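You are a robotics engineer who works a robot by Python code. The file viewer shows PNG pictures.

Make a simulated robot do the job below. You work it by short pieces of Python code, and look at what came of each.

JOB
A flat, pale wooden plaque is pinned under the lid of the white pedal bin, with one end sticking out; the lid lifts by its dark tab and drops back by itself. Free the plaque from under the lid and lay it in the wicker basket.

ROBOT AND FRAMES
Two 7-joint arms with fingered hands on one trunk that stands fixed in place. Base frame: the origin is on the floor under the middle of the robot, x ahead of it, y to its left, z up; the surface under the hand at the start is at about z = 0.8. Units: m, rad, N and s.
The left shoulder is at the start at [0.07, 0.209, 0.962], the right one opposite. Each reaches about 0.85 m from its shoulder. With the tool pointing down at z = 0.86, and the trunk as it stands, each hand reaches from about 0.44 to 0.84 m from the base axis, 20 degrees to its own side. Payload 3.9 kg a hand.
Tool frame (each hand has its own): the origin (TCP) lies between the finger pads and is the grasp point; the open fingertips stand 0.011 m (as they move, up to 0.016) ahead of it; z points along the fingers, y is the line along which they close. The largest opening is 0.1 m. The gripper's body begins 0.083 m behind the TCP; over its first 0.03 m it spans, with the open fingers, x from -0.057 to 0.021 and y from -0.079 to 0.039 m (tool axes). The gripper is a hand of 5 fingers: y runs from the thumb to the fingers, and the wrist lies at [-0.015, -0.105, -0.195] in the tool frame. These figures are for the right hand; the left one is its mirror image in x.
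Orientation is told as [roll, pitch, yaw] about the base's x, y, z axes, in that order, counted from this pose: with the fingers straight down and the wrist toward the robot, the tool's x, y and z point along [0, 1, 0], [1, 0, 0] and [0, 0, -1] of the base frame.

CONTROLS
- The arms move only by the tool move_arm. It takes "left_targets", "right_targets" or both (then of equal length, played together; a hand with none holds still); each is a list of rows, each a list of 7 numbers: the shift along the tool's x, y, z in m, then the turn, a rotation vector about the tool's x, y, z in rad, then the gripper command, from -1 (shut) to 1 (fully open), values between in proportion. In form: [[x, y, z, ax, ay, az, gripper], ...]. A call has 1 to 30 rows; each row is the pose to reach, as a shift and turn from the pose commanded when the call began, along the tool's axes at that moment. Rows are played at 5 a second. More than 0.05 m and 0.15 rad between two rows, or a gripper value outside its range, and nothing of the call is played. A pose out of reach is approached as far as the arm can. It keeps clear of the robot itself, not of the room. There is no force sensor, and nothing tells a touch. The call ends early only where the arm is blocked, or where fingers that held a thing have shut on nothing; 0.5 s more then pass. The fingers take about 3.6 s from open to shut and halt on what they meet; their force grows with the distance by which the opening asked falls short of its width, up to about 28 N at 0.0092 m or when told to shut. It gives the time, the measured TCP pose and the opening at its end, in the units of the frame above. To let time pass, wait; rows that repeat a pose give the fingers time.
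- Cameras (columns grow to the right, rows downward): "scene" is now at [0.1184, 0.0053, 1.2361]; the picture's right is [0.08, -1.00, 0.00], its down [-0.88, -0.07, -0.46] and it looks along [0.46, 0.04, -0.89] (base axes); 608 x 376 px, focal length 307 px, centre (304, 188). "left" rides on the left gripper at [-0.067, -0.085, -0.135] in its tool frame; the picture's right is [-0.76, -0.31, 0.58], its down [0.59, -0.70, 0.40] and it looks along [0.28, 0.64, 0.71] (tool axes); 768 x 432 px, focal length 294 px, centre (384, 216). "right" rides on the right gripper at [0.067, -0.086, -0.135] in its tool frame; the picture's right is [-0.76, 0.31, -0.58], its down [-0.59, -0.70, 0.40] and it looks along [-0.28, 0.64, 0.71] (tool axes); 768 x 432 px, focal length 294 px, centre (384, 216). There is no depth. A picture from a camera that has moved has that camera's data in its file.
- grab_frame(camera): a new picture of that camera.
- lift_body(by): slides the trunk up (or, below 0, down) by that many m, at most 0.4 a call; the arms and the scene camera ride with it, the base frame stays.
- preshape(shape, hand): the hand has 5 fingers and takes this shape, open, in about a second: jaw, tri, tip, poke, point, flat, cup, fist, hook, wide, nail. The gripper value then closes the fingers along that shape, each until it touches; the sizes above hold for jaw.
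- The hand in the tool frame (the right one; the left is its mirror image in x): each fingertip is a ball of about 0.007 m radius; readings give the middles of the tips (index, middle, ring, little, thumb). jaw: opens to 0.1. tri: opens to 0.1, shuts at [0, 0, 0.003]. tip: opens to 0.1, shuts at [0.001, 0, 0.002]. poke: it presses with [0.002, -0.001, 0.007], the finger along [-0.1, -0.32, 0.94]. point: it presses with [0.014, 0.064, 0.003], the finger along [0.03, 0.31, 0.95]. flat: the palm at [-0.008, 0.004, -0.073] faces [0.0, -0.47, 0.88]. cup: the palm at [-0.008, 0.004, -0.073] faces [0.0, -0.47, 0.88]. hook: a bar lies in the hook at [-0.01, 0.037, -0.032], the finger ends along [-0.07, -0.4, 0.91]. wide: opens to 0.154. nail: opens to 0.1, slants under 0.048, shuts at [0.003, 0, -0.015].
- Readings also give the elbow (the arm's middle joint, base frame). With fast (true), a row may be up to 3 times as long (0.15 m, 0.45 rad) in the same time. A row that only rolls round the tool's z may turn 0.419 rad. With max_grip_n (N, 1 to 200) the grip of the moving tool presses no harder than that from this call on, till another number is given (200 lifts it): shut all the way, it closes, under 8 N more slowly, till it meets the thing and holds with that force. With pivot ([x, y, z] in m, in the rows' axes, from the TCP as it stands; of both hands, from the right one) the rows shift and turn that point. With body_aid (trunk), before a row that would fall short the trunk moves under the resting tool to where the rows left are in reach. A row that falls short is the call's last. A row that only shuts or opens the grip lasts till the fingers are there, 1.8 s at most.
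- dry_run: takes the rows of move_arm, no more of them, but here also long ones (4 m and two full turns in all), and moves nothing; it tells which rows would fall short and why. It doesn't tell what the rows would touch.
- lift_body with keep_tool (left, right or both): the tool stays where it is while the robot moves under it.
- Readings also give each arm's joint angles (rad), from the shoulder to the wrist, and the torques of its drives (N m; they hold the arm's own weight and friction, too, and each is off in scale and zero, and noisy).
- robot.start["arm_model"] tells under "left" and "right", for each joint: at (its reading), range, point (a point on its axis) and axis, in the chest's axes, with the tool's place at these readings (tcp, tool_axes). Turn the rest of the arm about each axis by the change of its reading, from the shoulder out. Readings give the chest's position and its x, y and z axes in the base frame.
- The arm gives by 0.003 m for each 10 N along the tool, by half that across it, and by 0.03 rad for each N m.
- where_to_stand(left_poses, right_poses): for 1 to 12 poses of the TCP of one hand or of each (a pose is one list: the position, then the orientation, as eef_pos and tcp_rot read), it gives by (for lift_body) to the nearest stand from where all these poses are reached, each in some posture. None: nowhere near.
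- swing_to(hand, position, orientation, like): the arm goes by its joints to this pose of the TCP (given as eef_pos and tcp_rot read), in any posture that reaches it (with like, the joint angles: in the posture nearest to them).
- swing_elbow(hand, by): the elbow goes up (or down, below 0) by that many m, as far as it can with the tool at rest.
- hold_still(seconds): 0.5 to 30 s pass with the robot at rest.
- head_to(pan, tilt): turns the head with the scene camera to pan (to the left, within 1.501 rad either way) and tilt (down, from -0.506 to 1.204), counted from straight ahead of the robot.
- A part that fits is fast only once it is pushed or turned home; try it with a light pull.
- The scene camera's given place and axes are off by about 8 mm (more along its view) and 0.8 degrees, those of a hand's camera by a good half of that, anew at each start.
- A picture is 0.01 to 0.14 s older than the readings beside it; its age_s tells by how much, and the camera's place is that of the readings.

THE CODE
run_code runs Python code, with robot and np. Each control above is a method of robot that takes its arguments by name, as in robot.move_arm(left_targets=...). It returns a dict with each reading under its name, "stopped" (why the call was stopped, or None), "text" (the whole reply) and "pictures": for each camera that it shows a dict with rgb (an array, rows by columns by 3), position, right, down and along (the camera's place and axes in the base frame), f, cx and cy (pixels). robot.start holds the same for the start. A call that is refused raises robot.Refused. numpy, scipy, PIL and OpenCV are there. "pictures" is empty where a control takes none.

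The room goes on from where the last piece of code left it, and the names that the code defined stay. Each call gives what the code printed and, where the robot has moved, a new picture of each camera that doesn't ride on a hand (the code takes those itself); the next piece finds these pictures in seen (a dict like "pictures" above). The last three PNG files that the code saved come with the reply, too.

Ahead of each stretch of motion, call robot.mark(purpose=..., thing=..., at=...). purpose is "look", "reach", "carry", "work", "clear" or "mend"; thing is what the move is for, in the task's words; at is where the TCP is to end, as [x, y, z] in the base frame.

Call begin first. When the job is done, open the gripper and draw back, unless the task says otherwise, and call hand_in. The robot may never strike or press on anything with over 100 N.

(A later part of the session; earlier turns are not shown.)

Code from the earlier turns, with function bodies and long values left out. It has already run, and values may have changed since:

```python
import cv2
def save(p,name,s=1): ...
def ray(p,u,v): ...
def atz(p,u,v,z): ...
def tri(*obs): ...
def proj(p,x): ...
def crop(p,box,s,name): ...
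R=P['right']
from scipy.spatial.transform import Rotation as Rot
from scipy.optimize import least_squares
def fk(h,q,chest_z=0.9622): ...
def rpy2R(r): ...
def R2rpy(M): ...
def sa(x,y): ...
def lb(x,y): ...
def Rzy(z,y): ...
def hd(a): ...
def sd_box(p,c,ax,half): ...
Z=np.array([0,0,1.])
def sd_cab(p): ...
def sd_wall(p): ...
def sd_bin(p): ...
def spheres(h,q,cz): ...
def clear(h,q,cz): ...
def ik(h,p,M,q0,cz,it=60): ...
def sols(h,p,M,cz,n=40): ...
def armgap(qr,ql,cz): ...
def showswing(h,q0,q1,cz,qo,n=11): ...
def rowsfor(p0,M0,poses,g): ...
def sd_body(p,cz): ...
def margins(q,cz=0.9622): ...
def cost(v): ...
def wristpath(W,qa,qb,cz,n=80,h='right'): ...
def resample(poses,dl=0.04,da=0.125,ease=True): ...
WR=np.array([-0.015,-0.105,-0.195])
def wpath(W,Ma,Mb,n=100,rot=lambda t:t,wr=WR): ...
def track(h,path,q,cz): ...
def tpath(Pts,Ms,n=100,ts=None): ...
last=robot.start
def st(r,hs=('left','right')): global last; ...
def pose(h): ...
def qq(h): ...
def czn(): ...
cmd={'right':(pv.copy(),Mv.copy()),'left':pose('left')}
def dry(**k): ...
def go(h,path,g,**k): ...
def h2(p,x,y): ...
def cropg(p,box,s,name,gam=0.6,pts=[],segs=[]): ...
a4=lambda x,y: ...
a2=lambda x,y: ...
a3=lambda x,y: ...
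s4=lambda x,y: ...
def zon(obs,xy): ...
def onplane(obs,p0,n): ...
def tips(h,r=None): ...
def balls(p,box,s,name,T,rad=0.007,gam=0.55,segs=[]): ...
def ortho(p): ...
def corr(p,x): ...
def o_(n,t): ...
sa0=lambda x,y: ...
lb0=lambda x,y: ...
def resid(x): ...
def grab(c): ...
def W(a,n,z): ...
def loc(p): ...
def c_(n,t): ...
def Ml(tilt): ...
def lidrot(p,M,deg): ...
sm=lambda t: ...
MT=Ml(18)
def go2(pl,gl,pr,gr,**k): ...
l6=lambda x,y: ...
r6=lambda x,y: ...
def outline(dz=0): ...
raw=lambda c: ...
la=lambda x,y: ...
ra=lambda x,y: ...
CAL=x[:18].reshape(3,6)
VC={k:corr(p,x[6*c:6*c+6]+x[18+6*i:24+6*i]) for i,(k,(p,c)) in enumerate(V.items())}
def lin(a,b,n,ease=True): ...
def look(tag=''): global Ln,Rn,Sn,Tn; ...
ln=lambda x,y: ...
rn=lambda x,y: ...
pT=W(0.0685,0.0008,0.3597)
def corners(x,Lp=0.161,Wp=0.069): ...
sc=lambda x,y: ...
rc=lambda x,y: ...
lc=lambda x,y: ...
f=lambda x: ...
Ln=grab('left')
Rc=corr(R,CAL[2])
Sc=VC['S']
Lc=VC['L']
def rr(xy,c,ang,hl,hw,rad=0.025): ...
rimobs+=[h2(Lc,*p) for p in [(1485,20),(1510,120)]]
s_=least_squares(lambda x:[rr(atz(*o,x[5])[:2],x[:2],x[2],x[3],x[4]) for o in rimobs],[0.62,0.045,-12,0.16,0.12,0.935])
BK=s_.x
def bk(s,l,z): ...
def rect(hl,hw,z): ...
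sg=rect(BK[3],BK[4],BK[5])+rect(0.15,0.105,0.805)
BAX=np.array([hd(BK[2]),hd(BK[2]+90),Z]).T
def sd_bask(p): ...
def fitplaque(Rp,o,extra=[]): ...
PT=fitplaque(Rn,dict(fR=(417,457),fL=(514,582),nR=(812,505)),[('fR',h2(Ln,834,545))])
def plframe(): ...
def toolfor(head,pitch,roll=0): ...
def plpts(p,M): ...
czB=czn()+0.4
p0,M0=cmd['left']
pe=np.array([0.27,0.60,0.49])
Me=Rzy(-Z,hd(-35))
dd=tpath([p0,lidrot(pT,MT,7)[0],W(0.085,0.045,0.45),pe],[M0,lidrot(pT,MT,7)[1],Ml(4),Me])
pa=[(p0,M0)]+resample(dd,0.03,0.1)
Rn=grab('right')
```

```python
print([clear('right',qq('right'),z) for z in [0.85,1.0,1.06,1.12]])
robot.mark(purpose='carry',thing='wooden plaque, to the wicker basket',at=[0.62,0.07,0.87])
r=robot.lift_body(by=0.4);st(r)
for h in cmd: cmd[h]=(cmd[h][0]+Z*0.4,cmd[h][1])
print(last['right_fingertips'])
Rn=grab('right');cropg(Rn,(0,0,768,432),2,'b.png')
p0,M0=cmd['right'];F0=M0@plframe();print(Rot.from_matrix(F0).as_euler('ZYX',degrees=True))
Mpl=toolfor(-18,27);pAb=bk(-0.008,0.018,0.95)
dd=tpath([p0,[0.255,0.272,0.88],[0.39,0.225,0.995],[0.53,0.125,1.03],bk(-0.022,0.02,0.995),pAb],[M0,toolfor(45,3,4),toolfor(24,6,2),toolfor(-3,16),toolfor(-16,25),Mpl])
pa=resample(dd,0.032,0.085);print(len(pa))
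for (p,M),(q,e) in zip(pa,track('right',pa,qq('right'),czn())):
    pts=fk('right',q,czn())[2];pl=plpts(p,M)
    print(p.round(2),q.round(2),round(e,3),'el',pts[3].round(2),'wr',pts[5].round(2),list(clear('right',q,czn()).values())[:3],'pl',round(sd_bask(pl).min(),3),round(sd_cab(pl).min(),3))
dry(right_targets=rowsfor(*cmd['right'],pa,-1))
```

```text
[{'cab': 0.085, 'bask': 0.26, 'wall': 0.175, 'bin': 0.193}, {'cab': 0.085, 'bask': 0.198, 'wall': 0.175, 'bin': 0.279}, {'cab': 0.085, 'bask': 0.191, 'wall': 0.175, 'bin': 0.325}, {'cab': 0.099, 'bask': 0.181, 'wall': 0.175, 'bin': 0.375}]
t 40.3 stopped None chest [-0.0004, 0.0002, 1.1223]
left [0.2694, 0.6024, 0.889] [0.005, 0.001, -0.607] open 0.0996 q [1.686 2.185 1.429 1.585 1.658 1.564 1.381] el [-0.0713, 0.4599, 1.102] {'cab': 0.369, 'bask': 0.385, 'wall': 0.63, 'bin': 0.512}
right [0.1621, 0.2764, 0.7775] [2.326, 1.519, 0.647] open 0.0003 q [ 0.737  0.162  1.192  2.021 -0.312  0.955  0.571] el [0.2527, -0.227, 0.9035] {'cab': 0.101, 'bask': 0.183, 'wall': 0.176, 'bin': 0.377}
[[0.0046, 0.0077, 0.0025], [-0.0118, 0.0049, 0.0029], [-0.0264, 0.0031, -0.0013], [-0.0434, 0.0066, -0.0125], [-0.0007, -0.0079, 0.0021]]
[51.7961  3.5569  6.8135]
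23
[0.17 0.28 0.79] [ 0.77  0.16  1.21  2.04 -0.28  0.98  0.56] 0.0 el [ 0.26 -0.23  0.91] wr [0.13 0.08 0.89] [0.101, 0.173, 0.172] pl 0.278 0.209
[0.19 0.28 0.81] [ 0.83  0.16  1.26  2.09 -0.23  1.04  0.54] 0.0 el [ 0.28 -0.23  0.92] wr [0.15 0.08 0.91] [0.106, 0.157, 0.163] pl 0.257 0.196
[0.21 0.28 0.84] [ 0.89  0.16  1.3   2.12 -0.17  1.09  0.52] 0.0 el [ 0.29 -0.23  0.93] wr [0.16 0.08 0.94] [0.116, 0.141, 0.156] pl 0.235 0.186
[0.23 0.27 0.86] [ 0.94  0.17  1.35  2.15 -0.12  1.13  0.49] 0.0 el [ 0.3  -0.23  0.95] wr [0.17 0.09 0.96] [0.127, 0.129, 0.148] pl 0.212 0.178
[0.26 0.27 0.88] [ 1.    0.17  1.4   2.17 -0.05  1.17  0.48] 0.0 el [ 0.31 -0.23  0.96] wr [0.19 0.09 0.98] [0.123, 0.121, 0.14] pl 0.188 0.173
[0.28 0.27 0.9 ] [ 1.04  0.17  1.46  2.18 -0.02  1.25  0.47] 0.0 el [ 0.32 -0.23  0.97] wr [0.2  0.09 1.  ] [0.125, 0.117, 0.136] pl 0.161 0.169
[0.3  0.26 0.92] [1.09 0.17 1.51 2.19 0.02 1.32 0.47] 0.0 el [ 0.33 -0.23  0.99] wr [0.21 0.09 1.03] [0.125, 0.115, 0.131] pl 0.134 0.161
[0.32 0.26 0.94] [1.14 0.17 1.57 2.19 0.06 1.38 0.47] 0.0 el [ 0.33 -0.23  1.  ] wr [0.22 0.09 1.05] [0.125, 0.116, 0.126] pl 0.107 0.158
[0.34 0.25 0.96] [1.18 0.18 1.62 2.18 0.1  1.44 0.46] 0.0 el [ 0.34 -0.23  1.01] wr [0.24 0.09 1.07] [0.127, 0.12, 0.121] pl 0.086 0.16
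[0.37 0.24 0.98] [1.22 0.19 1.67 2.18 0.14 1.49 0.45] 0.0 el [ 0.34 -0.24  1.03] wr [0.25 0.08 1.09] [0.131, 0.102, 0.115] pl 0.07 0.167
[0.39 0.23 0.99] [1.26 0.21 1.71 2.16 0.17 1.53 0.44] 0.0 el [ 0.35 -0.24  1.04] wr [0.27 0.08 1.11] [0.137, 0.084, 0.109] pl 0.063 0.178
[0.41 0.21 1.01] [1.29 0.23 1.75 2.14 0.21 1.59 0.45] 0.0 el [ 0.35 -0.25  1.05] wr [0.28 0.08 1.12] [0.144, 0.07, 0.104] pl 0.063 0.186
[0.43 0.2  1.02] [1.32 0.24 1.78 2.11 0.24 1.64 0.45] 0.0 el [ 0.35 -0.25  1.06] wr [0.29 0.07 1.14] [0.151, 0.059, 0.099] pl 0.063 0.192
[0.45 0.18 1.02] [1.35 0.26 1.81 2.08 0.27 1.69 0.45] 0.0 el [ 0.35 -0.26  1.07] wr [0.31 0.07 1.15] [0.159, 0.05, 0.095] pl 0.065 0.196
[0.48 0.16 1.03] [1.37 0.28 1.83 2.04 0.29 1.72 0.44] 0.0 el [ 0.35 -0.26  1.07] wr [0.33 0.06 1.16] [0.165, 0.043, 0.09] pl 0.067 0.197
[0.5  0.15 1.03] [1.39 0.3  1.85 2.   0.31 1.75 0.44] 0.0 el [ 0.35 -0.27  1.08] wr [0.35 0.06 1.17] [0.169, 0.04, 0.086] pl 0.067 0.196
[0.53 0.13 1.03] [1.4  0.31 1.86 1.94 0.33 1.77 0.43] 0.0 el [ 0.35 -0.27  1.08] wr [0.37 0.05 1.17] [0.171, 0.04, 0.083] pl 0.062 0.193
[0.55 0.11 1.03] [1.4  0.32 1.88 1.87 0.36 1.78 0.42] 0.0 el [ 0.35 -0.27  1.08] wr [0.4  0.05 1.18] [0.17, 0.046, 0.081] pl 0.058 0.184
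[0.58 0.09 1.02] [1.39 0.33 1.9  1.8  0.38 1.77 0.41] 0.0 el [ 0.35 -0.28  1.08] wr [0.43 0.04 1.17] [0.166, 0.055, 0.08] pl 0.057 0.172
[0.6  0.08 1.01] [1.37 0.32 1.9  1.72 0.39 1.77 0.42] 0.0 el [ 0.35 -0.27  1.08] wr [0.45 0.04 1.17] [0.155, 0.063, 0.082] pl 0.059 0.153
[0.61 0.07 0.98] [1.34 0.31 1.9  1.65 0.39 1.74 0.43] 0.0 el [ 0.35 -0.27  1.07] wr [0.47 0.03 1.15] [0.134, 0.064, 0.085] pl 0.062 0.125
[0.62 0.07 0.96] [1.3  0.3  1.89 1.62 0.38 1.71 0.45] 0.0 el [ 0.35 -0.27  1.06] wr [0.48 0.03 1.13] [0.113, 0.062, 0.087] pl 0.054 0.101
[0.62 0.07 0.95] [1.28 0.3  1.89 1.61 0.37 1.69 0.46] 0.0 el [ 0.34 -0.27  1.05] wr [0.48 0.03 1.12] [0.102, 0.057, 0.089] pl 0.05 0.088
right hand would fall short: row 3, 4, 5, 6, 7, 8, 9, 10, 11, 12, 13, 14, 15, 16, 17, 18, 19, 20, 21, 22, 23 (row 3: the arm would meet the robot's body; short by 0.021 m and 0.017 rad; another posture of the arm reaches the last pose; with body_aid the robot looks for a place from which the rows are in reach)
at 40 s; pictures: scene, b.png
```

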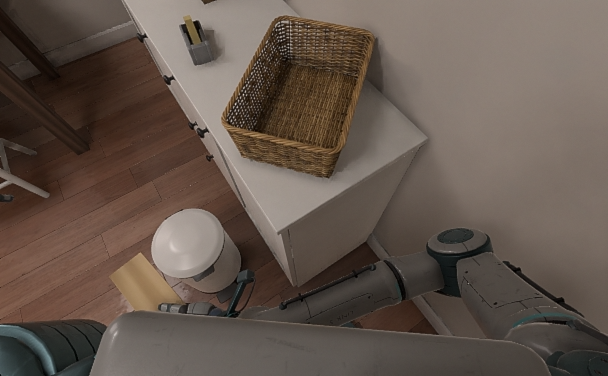

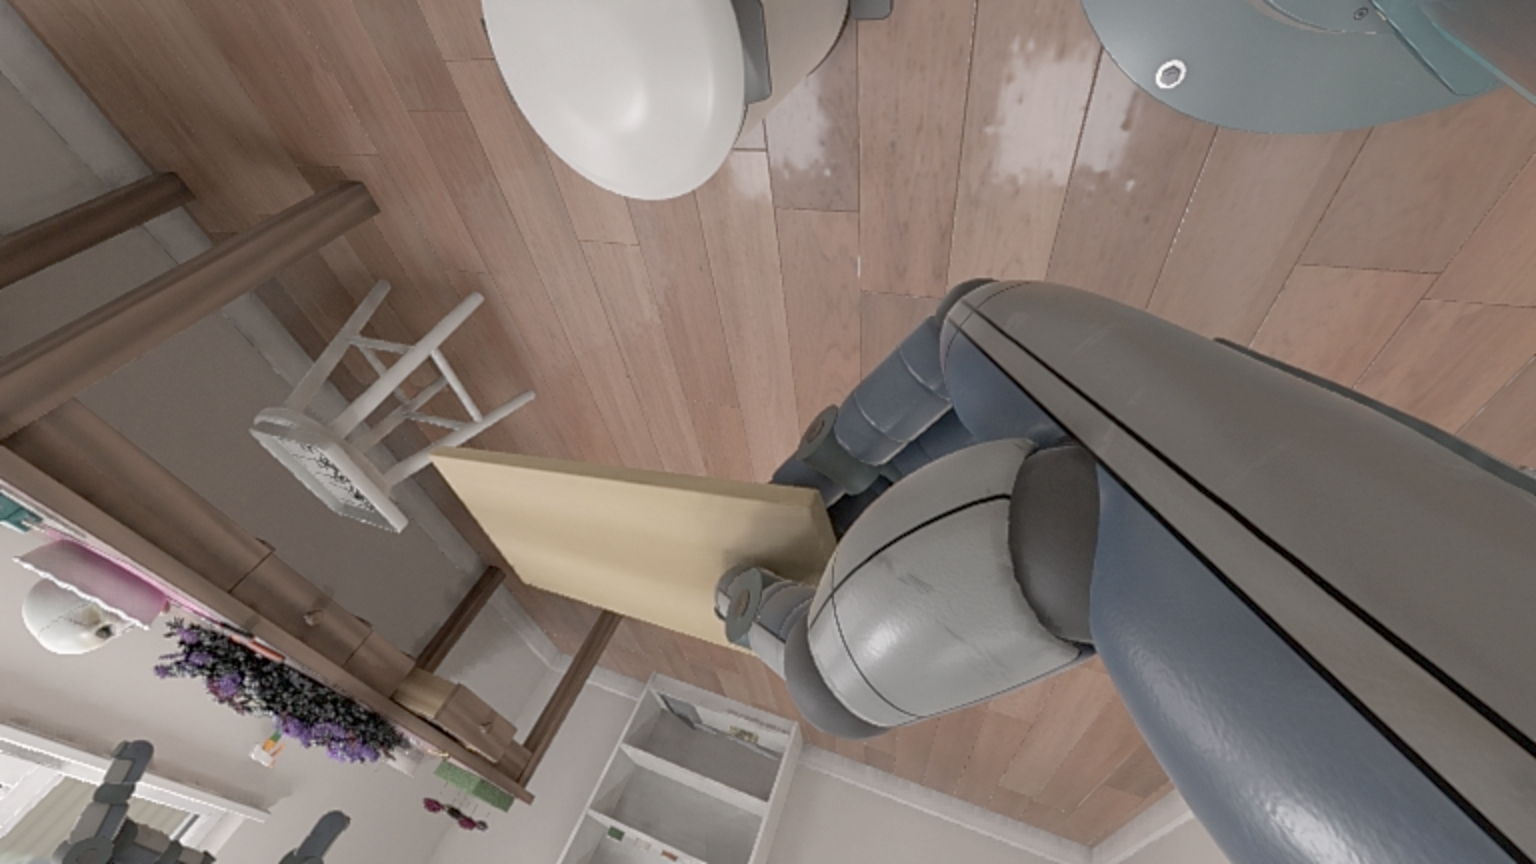

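```python
Sb=grab('scene')
print('rim check',[round(float(rr(atz(Sb,u,v,BK[5])[:2],BK[:2],BK[2],BK[3],BK[4])),4) for u,v in [(325,24),(358,90),(280,141),(248,70)]],'wall',atz(Sb,428,139,0.802))
dd=tpath([p0,[0.25,0.283,0.835],[0.395,0.235,0.99],[0.535,0.125,1.03],bk(-0.022,0.02,0.99),bk(-0.008,0.018,0.925)],[M0,toolfor(51,3,5),toolfor(29,6,2),toolfor(-1,16),toolfor(-16,25),Mpl])
pa=resample(dd,0.032,0.085);print(len(pa))
tr=track('right',pa,qq('right'),czn())
print(np.min([list(clear('right',q,czn()).values()) for q,e in tr],axis=0),min(sd_bask(plpts(p,M)).min() for p,M in pa))
r=go('right',pa,-1,max_grip_n=24)
print(last['right_fingertips'])
Rn=grab('right');Sn=grab('scene');cropg(Rn,(0,0,768,432),2,'b.png',0.8);cropg(Sn,(180,0,480,220),4,'c.png',0.8)
```

```text
rim check [0.0029, -0.0017, -0.0001, 0.0004] wall [ 0.571  -0.2426  0.802 ]
24
[0.077 0.041 0.073 0.378] 0.04719877365821218
every row is in reach
t 45.6 stopped None chest [-0.0003, 0.0003, 1.1227]
right [0.6213, 0.0725, 0.9246] [-0.243, 1.19, -3.102] open 0.0002 q [1.337 0.325 1.759 1.6   0.469 1.56  0.574] el [0.3492, -0.275, 1.0618] {'cab': 0.078, 'bask': 0.047, 'wall': 0.083, 'bin': 0.554}
err [ 0.001   0.001  -0.0004] [ 0.0006  0.0016 -0.0028]
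[[0.006, 0.0088, 0.0031], [-0.0126, 0.0063, 0.0039], [-0.0264, 0.0031, -0.0013], [-0.0434, 0.0066, -0.0125], [-0.0007, -0.0079, 0.0021]]
at 46 s; pictures: scene, b.png, c.png
```

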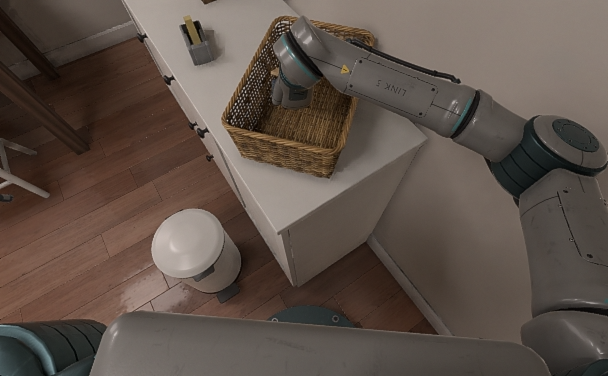

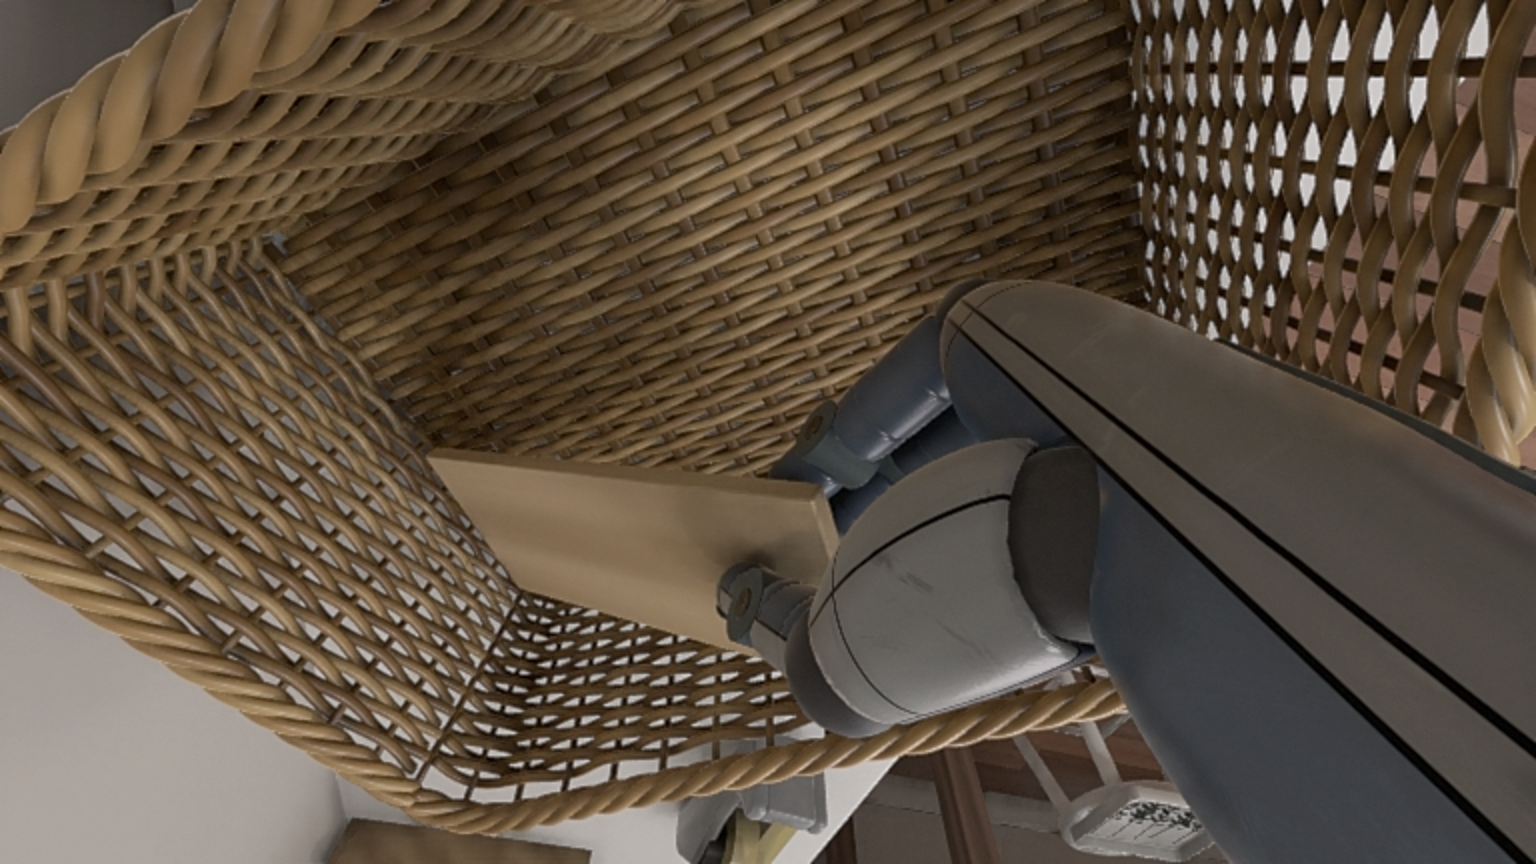

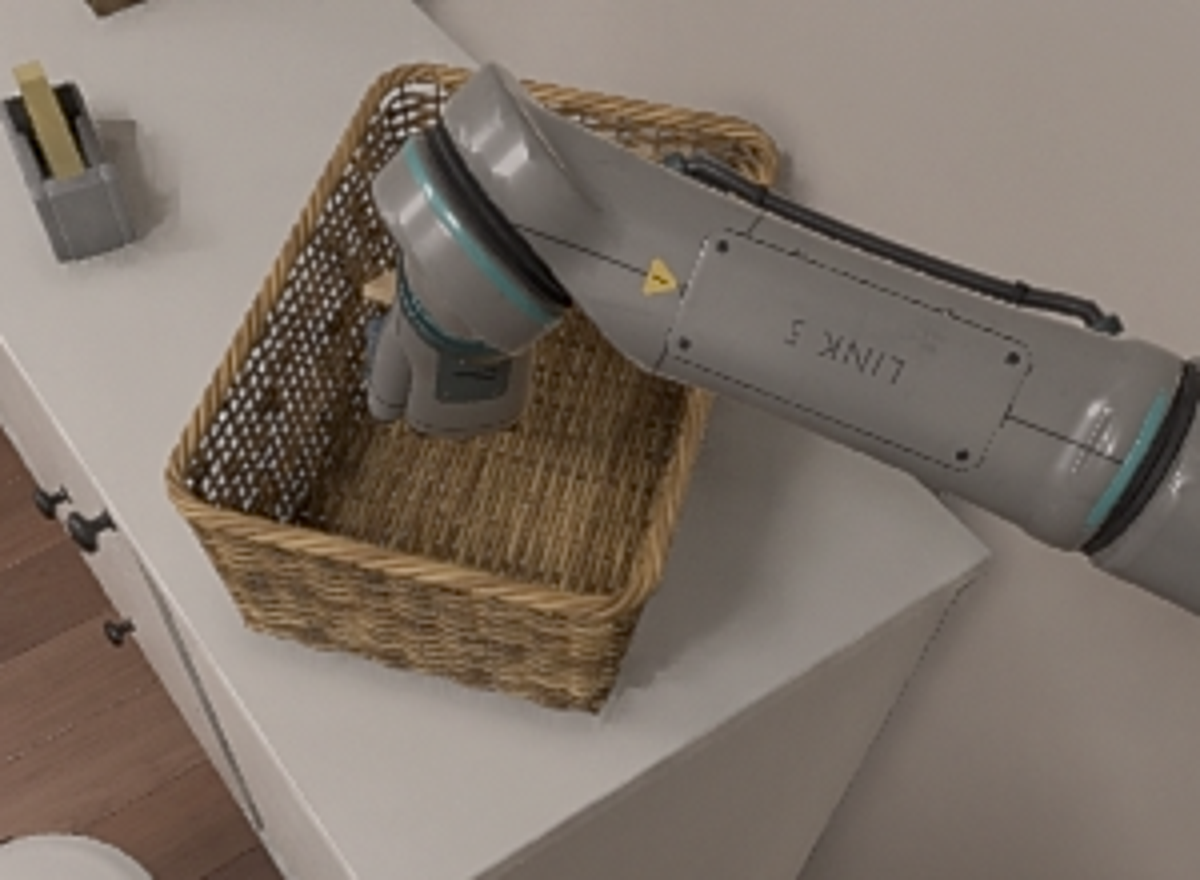

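```python
PT=fitplaque(Rn,dict(fR=(426,458),fL=(519,589),nR=(812,502)));print(PT)
print('floor corner',tri(h2(Rn,519,600),h2(Rc,676,385),(Sc,180+640/6,25/6)), tri(h2(Rn,275,240),h2(Rc,772,622)))
def bl(p): return (np.array(p)-np.r_[BK[:2],0])@BAX
def handpts(g):
    o=[]
    for m,t,l1,l2 in [((0.008,0.027,-0.072),(0.006,0.008+g/2,0.002),0.04,0.042),((-0.011,0.029,-0.069),(-0.011,0.007+g/2,0.004),0.042,0.044),((-0.029,0.027,-0.072),(-0.027,0.006+g/2,0),0.04,0.042),((-0.046,0.021,-0.08),(-0.043,0.008+g*0.46,-0.013),0.036,0.039)]:
        m=np.array(m);t=np.array(t);d=np.linalg.norm(t-m);u=(t-m)/d;a=(l1*l1-l2*l2+d*d)/(2*d);hh=np.sqrt(max(l1*l1-a*a,0));v=np.array([0,u[2],-u[1]])
        j=m+u*a+v*hh
        for s in np.linspace(0,1,6): o+=[np.r_[m+(j-m)*s,0.0095],np.r_[j+(t-j)*s,0.009-0.002*s]]
    t=np.array([0,-0.008-g/2,0.003]);j=np.array([0.003,-0.04-g*0.28,-0.055])
    return np.array(o),np.array([np.r_[t+(j-t)*s,0.007+0.004*s] for s in np.linspace(0,1,8)])
HEAD=-18;FZ=0.809
Ma=toolfor(HEAD,19);pa_=bk(0.0,0.018,0.9);pa_[2]+=FZ-plpts(pa_,Ma)[:,2].min()
far=plpts(pa_,Ma)[-2];print('touch',pa_,'far',bl(plpts(pa_,Ma)[-3:]))
def plsd(X,ang):
    Rm=Rot.from_euler('ZY',[HEAD,ang],degrees=True).as_matrix()
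    return sd_box(X,far+Rm@np.array([-0.0795,0,0.0026]),Rm,np.array([0.0795,0.0345,0.0026]))
key=[(0,0,0.0,0.0,0.008),(4,-1,-0.002,-0.004,0.013),(9,-3,-0.004,-0.009,0.018),(15,-5,-0.008,-0.014,0.023),(21,-7,-0.013,-0.018,0.028),(27,-9,-0.019,-0.021,0.033),(33,-10,-0.026,-0.023,0.038),(38,-11,-0.033,-0.025,0.043),(42,-12,-0.040,-0.026,0.048),(45,-12,-0.048,-0.026,0.053),(46,-12,-0.056,-0.026,0.058),(46,-12,-0.064,-0.025,0.063)]
tip0=pa_+Ma@np.array([-0.003,0.011,0.003]);rel=[]
q=qq('right')
for dp,dy,ds,dz,g in key:
    M=Rot.from_rotvec(Z*np.radians(dy)).as_matrix()@Rot.from_rotvec(hd(HEAD+33+90)*np.radians(dp)).as_matrix()@Ma
    p=tip0+hd(HEAD)*ds+Z*dz-M@np.array([-0.003,0.007+g/2,0.003]);rel.append((p,M,g))
    f_,t_=handpts(g);Xf=p+f_[:,:3]@M.T;Xt=p+t_[:,:3]@M.T
    ang=40
    while ang>0 and (plsd(Xf,ang)-f_[:,3]).min()>0: ang-=0.25
    q,e=ik('right',p,M,q,czn())
    print(bl(p).round(3),'ang',ang,'thumb gap',round((plsd(Xt,ang)-t_[:,3]).min(),4),'low',round((Xf[:,2]-f_[:,3]).min()-FZ,4),clear('right',q,czn()),q.round(2))
down=lin(cmd['right'],(pa_,Ma),7)
dry(right_targets=rowsfor(*cmd['right'],down+[(p,M) for p,M,g in rel],-1))
```

```text
[ 0.2  0.3 -0.2 -0.3  0.  -0.1  0.1]
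{'nR': array([ 0.0081, -0.0009, -0.0333]), 'nL': array([-0.0491, -0.0127,  0.0034]), 'fR': array([0.0911, 0.0158, 0.1013]), 'fL': array([0.0339, 0.0039, 0.138 ])}
floor corner (array([0.7945, 0.1053, 0.8205]), [array([  8.1, -10.9]), array([ 3. , -0.9]), array([-0.9, -4.7])]) (array([ 0.7561, -0.0801,  0.8005]), [array([-2. , -0.8]), array([-0.8, -0.5])])
touch [0.6281 0.0698 0.8555] far [[ 0.1236 -0.0191  0.809 ]
 [ 0.1271  0.0153  0.809 ]
 [ 0.1306  0.0496  0.809 ]]
[0.    0.018 0.856] ang 18.5 thumb gap 0.0034 low 0.0058 {'cab': 0.0, 'bask': 0.018, 'wall': 0.093, 'bin': 0.489} [1.24 0.3  1.64 1.56 0.27 1.43 0.67]
[-0.001  0.019  0.854] ang 16.5 thumb gap 0.0085 low 0.0054 {'cab': 0.003, 'bask': 0.027, 'wall': 0.098, 'bin': 0.49} [1.26 0.27 1.65 1.51 0.34 1.48 0.62]
[-0.001  0.02   0.851] ang 14.25 thumb gap 0.0127 low 0.0049 {'cab': 0.005, 'bask': 0.038, 'wall': 0.106, 'bin': 0.49} [1.28 0.22 1.66 1.43 0.41 1.55 0.57]
[-0.002  0.021  0.847] ang 11.75 thumb gap 0.0162 low 0.0054 {'cab': 0.007, 'bask': 0.046, 'wall': 0.117, 'bin': 0.491} [1.31 0.16 1.67 1.33 0.5  1.62 0.51]
[-0.004  0.023  0.845] ang 10.0 thumb gap 0.018 low 0.0071 {'cab': 0.011, 'bask': 0.045, 'wall': 0.129, 'bin': 0.492} [1.33 0.1  1.67 1.21 0.58 1.69 0.44]
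[-0.006  0.024  0.842] ang 9.5 thumb gap 0.017 low 0.0063 {'cab': 0.014, 'bask': 0.042, 'wall': 0.144, 'bin': 0.493} [1.35 0.03 1.68 1.07 0.65 1.76 0.37]
[-0.01   0.026  0.84 ] ang 8.25 thumb gap 0.0173 low 0.0042 {'cab': 0.018, 'bask': 0.04, 'wall': 0.161, 'bin': 0.495} [ 1.38 -0.05  1.68  0.92  0.72  1.82  0.27]
[-0.013  0.027  0.838] ang 6.0 thumb gap 0.0193 low 0.0022 {'cab': 0.021, 'bask': 0.037, 'wall': 0.158, 'bin': 0.495} [ 1.4  -0.12  1.68  0.76  0.77  1.88  0.18]
[-0.017  0.029  0.837] ang 0.0 thumb gap 0.0301 low 0.0012 {'cab': 0.024, 'bask': 0.035, 'wall': 0.155, 'bin': 0.496} [ 1.41 -0.21  1.67  0.59  0.8   1.93  0.09]
[-0.022  0.03   0.837] ang 0.0 thumb gap 0.0297 low 0.0012 {'cab': 0.026, 'bask': 0.033, 'wall': 0.155, 'bin': 0.496} [ 1.43 -0.28  1.66  0.44  0.82  1.98 -0.  ]
[-0.027  0.032  0.838] ang 0.0 thumb gap 0.031 low 0.0011 {'cab': 0.028, 'bask': 0.031, 'wall': 0.159, 'bin': 0.496} [ 1.43 -0.3   1.66  0.43  0.83  2.   -0.01]
[-0.033  0.033  0.84 ] ang 0.0 thumb gap 0.0343 low 0.0021 {'cab': 0.03, 'bask': 0.03, 'wall': 0.164, 'bin': 0.496} [ 1.43 -0.26  1.66  0.51  0.83  2.    0.03]
every row is in reach
at 46 s; pictures: scene
```

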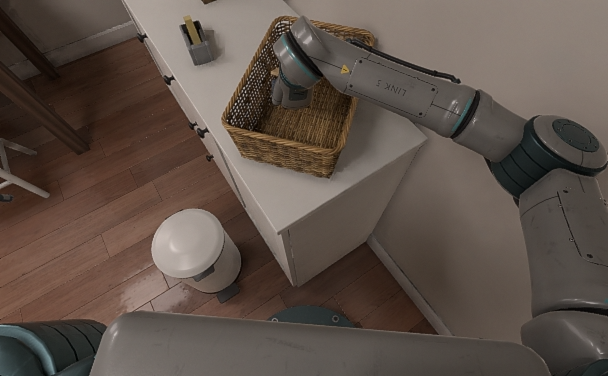

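```python
gs,gl=np.meshgrid(np.arange(-0.12,0.06,0.0008),np.arange(-0.055,0.0,0.0008))
def samp(p,z):
    X=np.r_[BK[:2],z]+gs[...,None]*BAX[:,0]+gl[...,None]*BAX[:,1];u,v=proj(p,X)
    o=cv2.remap(np.log(cv2.cvtColor(p['rgb'],cv2.COLOR_RGB2GRAY).astype(np.float32)+5),(u-.5).astype(np.float32),(v-.5).astype(np.float32),1)
    return o-cv2.GaussianBlur(o,(0,0),12)
for z in np.arange(0.799,0.82,0.003):
    out=[]
    for a,b in [(Rn,Rc),(Rn,Sb),(Rc,Sb)]:
        c=cv2.matchTemplate(samp(a,z),samp(b,z)[6:-6,8:-8],cv2.TM_CCOEFF_NORMED);out.append((round(float(c.max()),2),np.array(np.unravel_index(c.argmax(),c.shape))-[6,8]))
    print(round(z,3),out)
Rabove=Rn
Ma=toolfor(HEAD,22);pa_=bk(-0.004,0.015,0.9);pa_[2]+=0.808-plpts(pa_,Ma)[:,2].min();print(pa_)
robot.mark(purpose='carry',thing='wooden plaque, onto the floor of the wicker basket',at=[float(v) for v in pa_])
r=go('right',lin(cmd['right'],(pa_,Ma),7),-1)
print(last['right_fingertips'])
Rn=grab('right');cropg(Rn,(0,0,768,432),2,'b.png',0.8)
```

```text
0.799 [(0.83, array([ 2, -1])), (0.41, array([ 1, -2])), (0.44, array([-1, -3]))]
0.802 [(0.83, array([1, 0])), (0.42, array([1, 1])), (0.43, array([0, 2]))]
0.805 [(0.83, array([1, 1])), (0.42, array([1, 4])), (0.44, array([0, 0]))]
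0.808 [(0.87, array([0, 1])), (0.42, array([1, 7])), (0.44, array([1, 6]))]
0.811 [(0.85, array([-1,  2])), (0.41, array([0, 6])), (0.45, array([1, 7]))]
0.814 [(0.83, array([-1,  2])), (0.41, array([0, 8])), (0.45, array([2, 8]))]
0.817 [(0.86, array([-2,  3])), (0.38, array([0, 8])), (0.45, array([2, 8]))]
[0.6236 0.0677 0.8611]
every row is in reach
t 47.5 stopped None chest [-0.0004, 0.0002, 1.1226]
right [0.6233, 0.0673, 0.8619] [-0.038, 1.247, -2.892] open 0.0038 q [1.253 0.323 1.66  1.581 0.342 1.45  0.644] el [0.3403, -0.2724, 1.036] {'cab': 0.01, 'bask': 0.027, 'wall': 0.088, 'bin': 0.498}
err [-0.0003 -0.0004  0.0008] [ 0.0032 -0.0008  0.0064]
[[0.0062, 0.0091, 0.0015], [-0.0126, 0.0063, 0.0039], [-0.0264, 0.0031, -0.0013], [-0.0434, 0.0066, -0.0125], [-0.0007, -0.0079, 0.0021]]
at 47 s; pictures: scene, b.png
```

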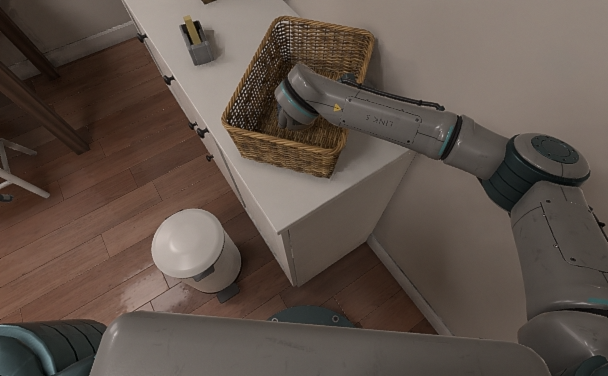

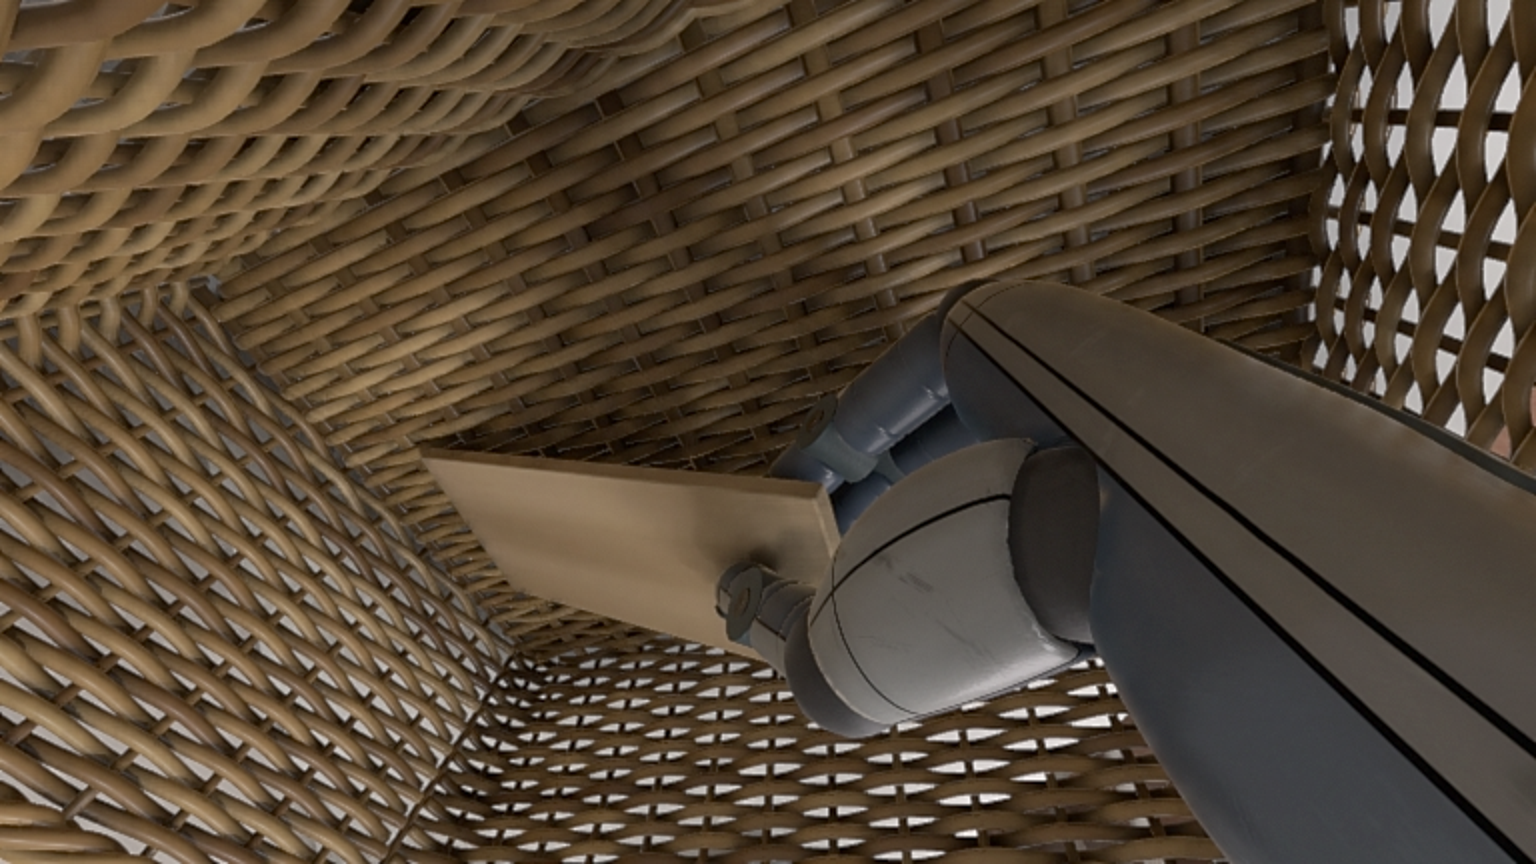

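```python
far=plpts(pa_,Ma)[-2]+Z*0.001
key=[(1,0,0.0,-0.001,0.010),(4,-1,-0.002,-0.006,0.015),(9,-3,-0.004,-0.012,0.020),(15,-5,-0.008,-0.018,0.025),(21,-7,-0.013,-0.023,0.030),(27,-9,-0.019,-0.026,0.035),(32,-10,-0.026,-0.028,0.040),(36,-11,-0.033,-0.029,0.045),(38,-12,-0.041,-0.029,0.050),(39,-12,-0.050,-0.029,0.055),(39,-12,-0.060,-0.028,0.060),(39,-12,-0.070,-0.026,0.065)]
tip0=pa_+Ma@np.array([-0.003,0.011,0.003]);rel=[];q=qq('right');okk=True
for dp,dy,ds,dz,g in key:
    M=Rot.from_rotvec(Z*np.radians(dy)).as_matrix()@Rot.from_rotvec(hd(HEAD+33+90)*np.radians(dp)).as_matrix()@Ma
    p=tip0+hd(HEAD)*ds+Z*dz-M@np.array([-0.003,0.007+g/2,0.003]);rel.append((p,M,g))
    f_,t_=handpts(g);Xf=p+f_[:,:3]@M.T;Xt=p+t_[:,:3]@M.T
    ang=40
    while ang>0 and (plsd(Xf,ang)-f_[:,3]).min()>0: ang-=0.25
    q,e=ik('right',p,M,q,czn());low=(Xf[:,2]-f_[:,3]).min()-FZ;okk&=low>0.0025 and clear('right',q,czn())['bask']>0.02
    print(bl(p).round(3),'ang',ang,'thumb gap',round((plsd(Xt,ang)-t_[:,3]).min(),4),'low',round(low,4),clear('right',q,czn())['bask'])
if okk:
    robot.mark(purpose='carry',thing='wooden plaque, laid flat in the wicker basket',at=[float(v) for v in rel[-1][0]])
    r=go('right',[(p,M) for p,M,g in rel],[g/0.05-1 for p,M,g in rel])
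    print(bl(tips('right')))
    Rn=grab('right');cropg(Rn,(0,0,768,432),2,'b.png',0.8)
```

```text
[-0.004  0.015  0.861] ang 20.75 thumb gap 0.0053 low 0.0134 0.03
[-0.004  0.016  0.858] ang 18.25 thumb gap 0.0104 low 0.0114 0.035
[-0.004  0.017  0.854] ang 15.5 thumb gap 0.0147 low 0.01 0.042
[-0.005  0.018  0.85 ] ang 12.5 thumb gap 0.0179 low 0.0096 0.045
[-0.007  0.02   0.846] ang 11.0 thumb gap 0.0178 low 0.0102 0.048
[-0.009  0.021  0.843] ang 10.0 thumb gap 0.0173 low 0.0071 0.045
[-0.013  0.023  0.841] ang 8.75 thumb gap 0.0178 low 0.0051 0.043
[-0.017  0.024  0.84 ] ang 7.25 thumb gap 0.0196 low 0.004 0.04
[-0.022  0.025  0.841] ang 4.5 thumb gap 0.026 low 0.004 0.038
[-0.028  0.027  0.842] ang 0.0 thumb gap 0.0369 low 0.004 0.037
[-0.036  0.028  0.844] ang 0.0 thumb gap 0.0406 low 0.005 0.03
[-0.044  0.03   0.847] ang 0.0 thumb gap 0.0453 low 0.007 0.022
every row is in reach
t 50.3 stopped None chest [-0.0006, 0.0003, 1.1226]
right [0.5873, 0.0889, 0.8481] [-0.022, 0.568, -3.096] open 0.0663 q [ 1.408 -0.068  1.674  0.897  0.815  1.939  0.271] el [0.3489, -0.1586, 1.0783] {'cab': 0.034, 'bask': 0.023, 'wall': 0.166, 'bin': 0.499}
err [-0.0001 -0.0017  0.0008] [ 0.0006 -0.0032 -0.0027]
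[[-0.0731  0.0143  0.8233]
 [-0.0769  0.0319  0.8242]
 [-0.0834  0.0463  0.8272]
 [-0.0959  0.059   0.8392]
 [-0.0098  0.037   0.8674]]
at 50 s; pictures: scene, b.png
```

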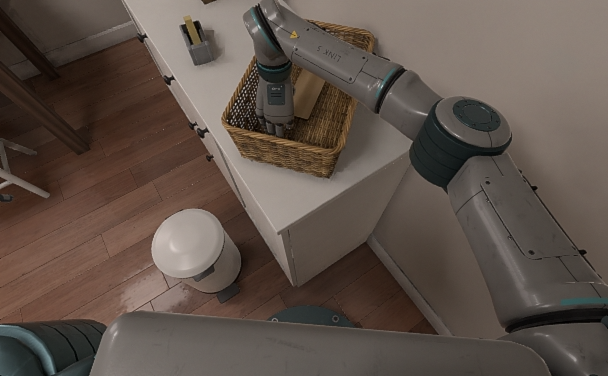

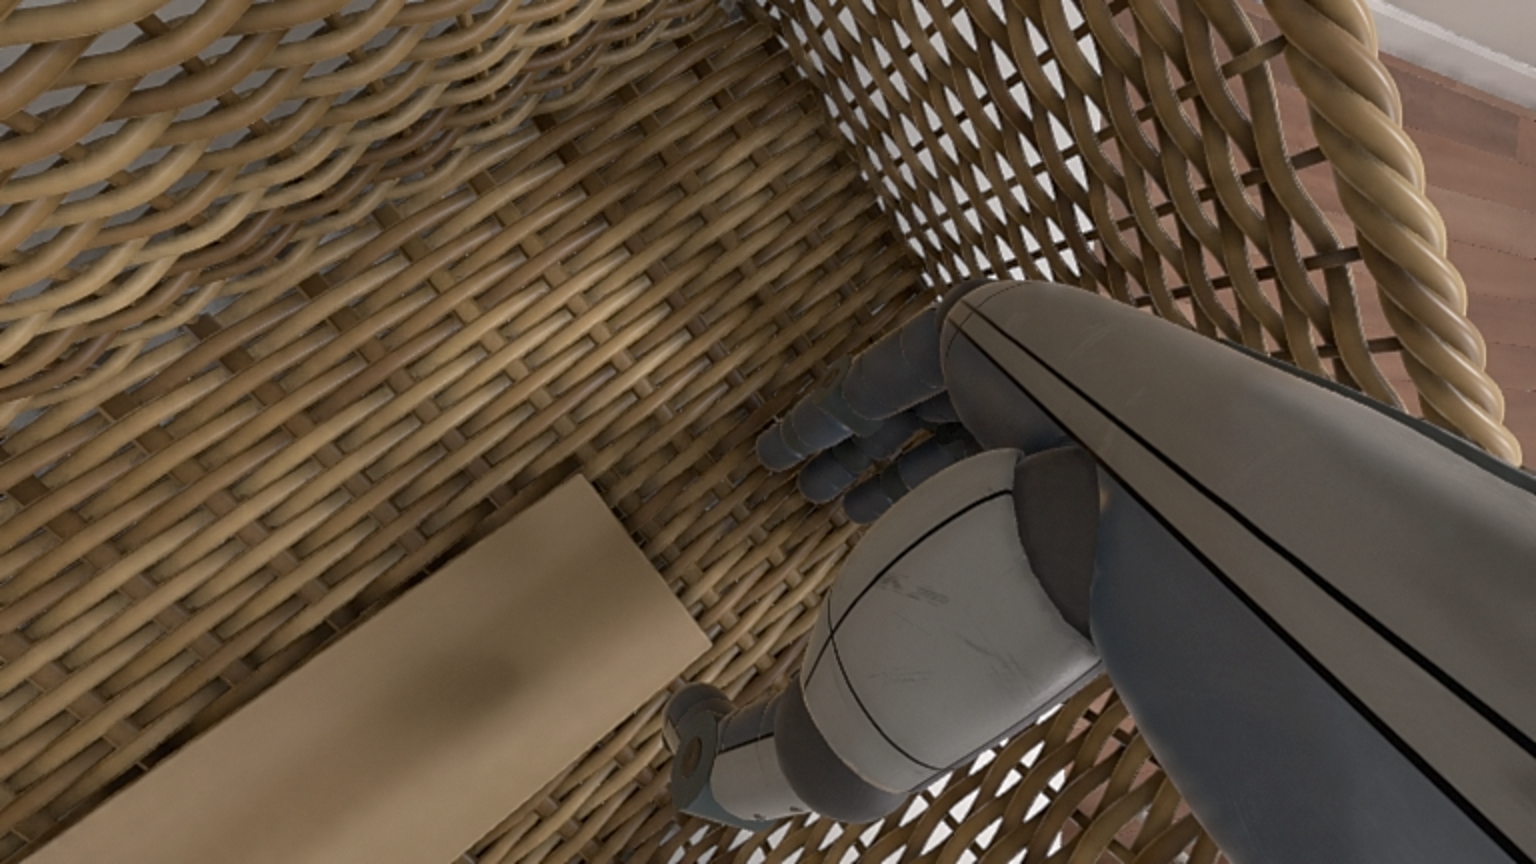

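```python
p0,M0=cmd['right'];pe=np.array([0.53,0.07,1.06]);Me=Rot.from_rotvec(hd(95)*np.radians(-14)).as_matrix()@M0
pa=resample(tpath([p0,[0.583,0.078,0.96],pe],[M0,Me]),0.035,0.1)
cl=np.min([list(clear('right',q,czn()).values()) for q,e in track('right',pa,qq('right'),czn())],axis=0);print(cl)
if cl[1]>0.018 and cl[2]>0.05:
    robot.mark(purpose='clear',thing='wooden plaque in the wicker basket',at=[float(v) for v in pe])
    r=go('right',pa,np.linspace(0.3,1,len(pa)));st(r)
Rn=grab('right');Sn=grab('scene');Ln=grab('left');cropg(Rn,(0,0,768,432),2,'b.png',0.8);cropg(Sn,(100,0,480,320),3,'c.png',0.8);cropg(Ln,(0,0,768,432),2,'a.png',0.8)
```

```text
[0.051 0.026 0.111 0.514]
every row is in reach
t 52.3 stopped None chest [0.0002, 0.0, 1.1212]
right [0.5271, 0.069, 1.06] [-0.034, 0.805, -3.1] open 0.0999 q [1.745 0.182 1.792 1.47  0.799 2.199 0.452] el [0.3508, -0.233, 1.1767] {'cab': 0.233, 'bask': 0.103, 'wall': 0.11, 'bin': 0.684}
err [-0.0029 -0.001   0.    ] [-0.0009  0.0039  0.001 ]
t 52.3 stopped None chest [0.0002, 0.0, 1.1212]
left [0.2693, 0.6031, 0.8889] [0.005, 0.001, -0.607] open 0.0996 q [1.686 2.185 1.435 1.585 1.656 1.567 1.381] el [-0.073, 0.4625, 1.0991] {'cab': 0.368, 'bask': 0.384, 'wall': 0.63, 'bin': 0.513}
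right [0.5271, 0.069, 1.06] [-0.034, 0.805, -3.1] open 0.0999 q [1.745 0.182 1.792 1.47  0.799 2.199 0.452] el [0.3508, -0.233, 1.1767] {'cab': 0.233, 'bask': 0.103, 'wall': 0.11, 'bin': 0.684}
at 52 s; pictures: scene, b.png, c.png, a.png
```

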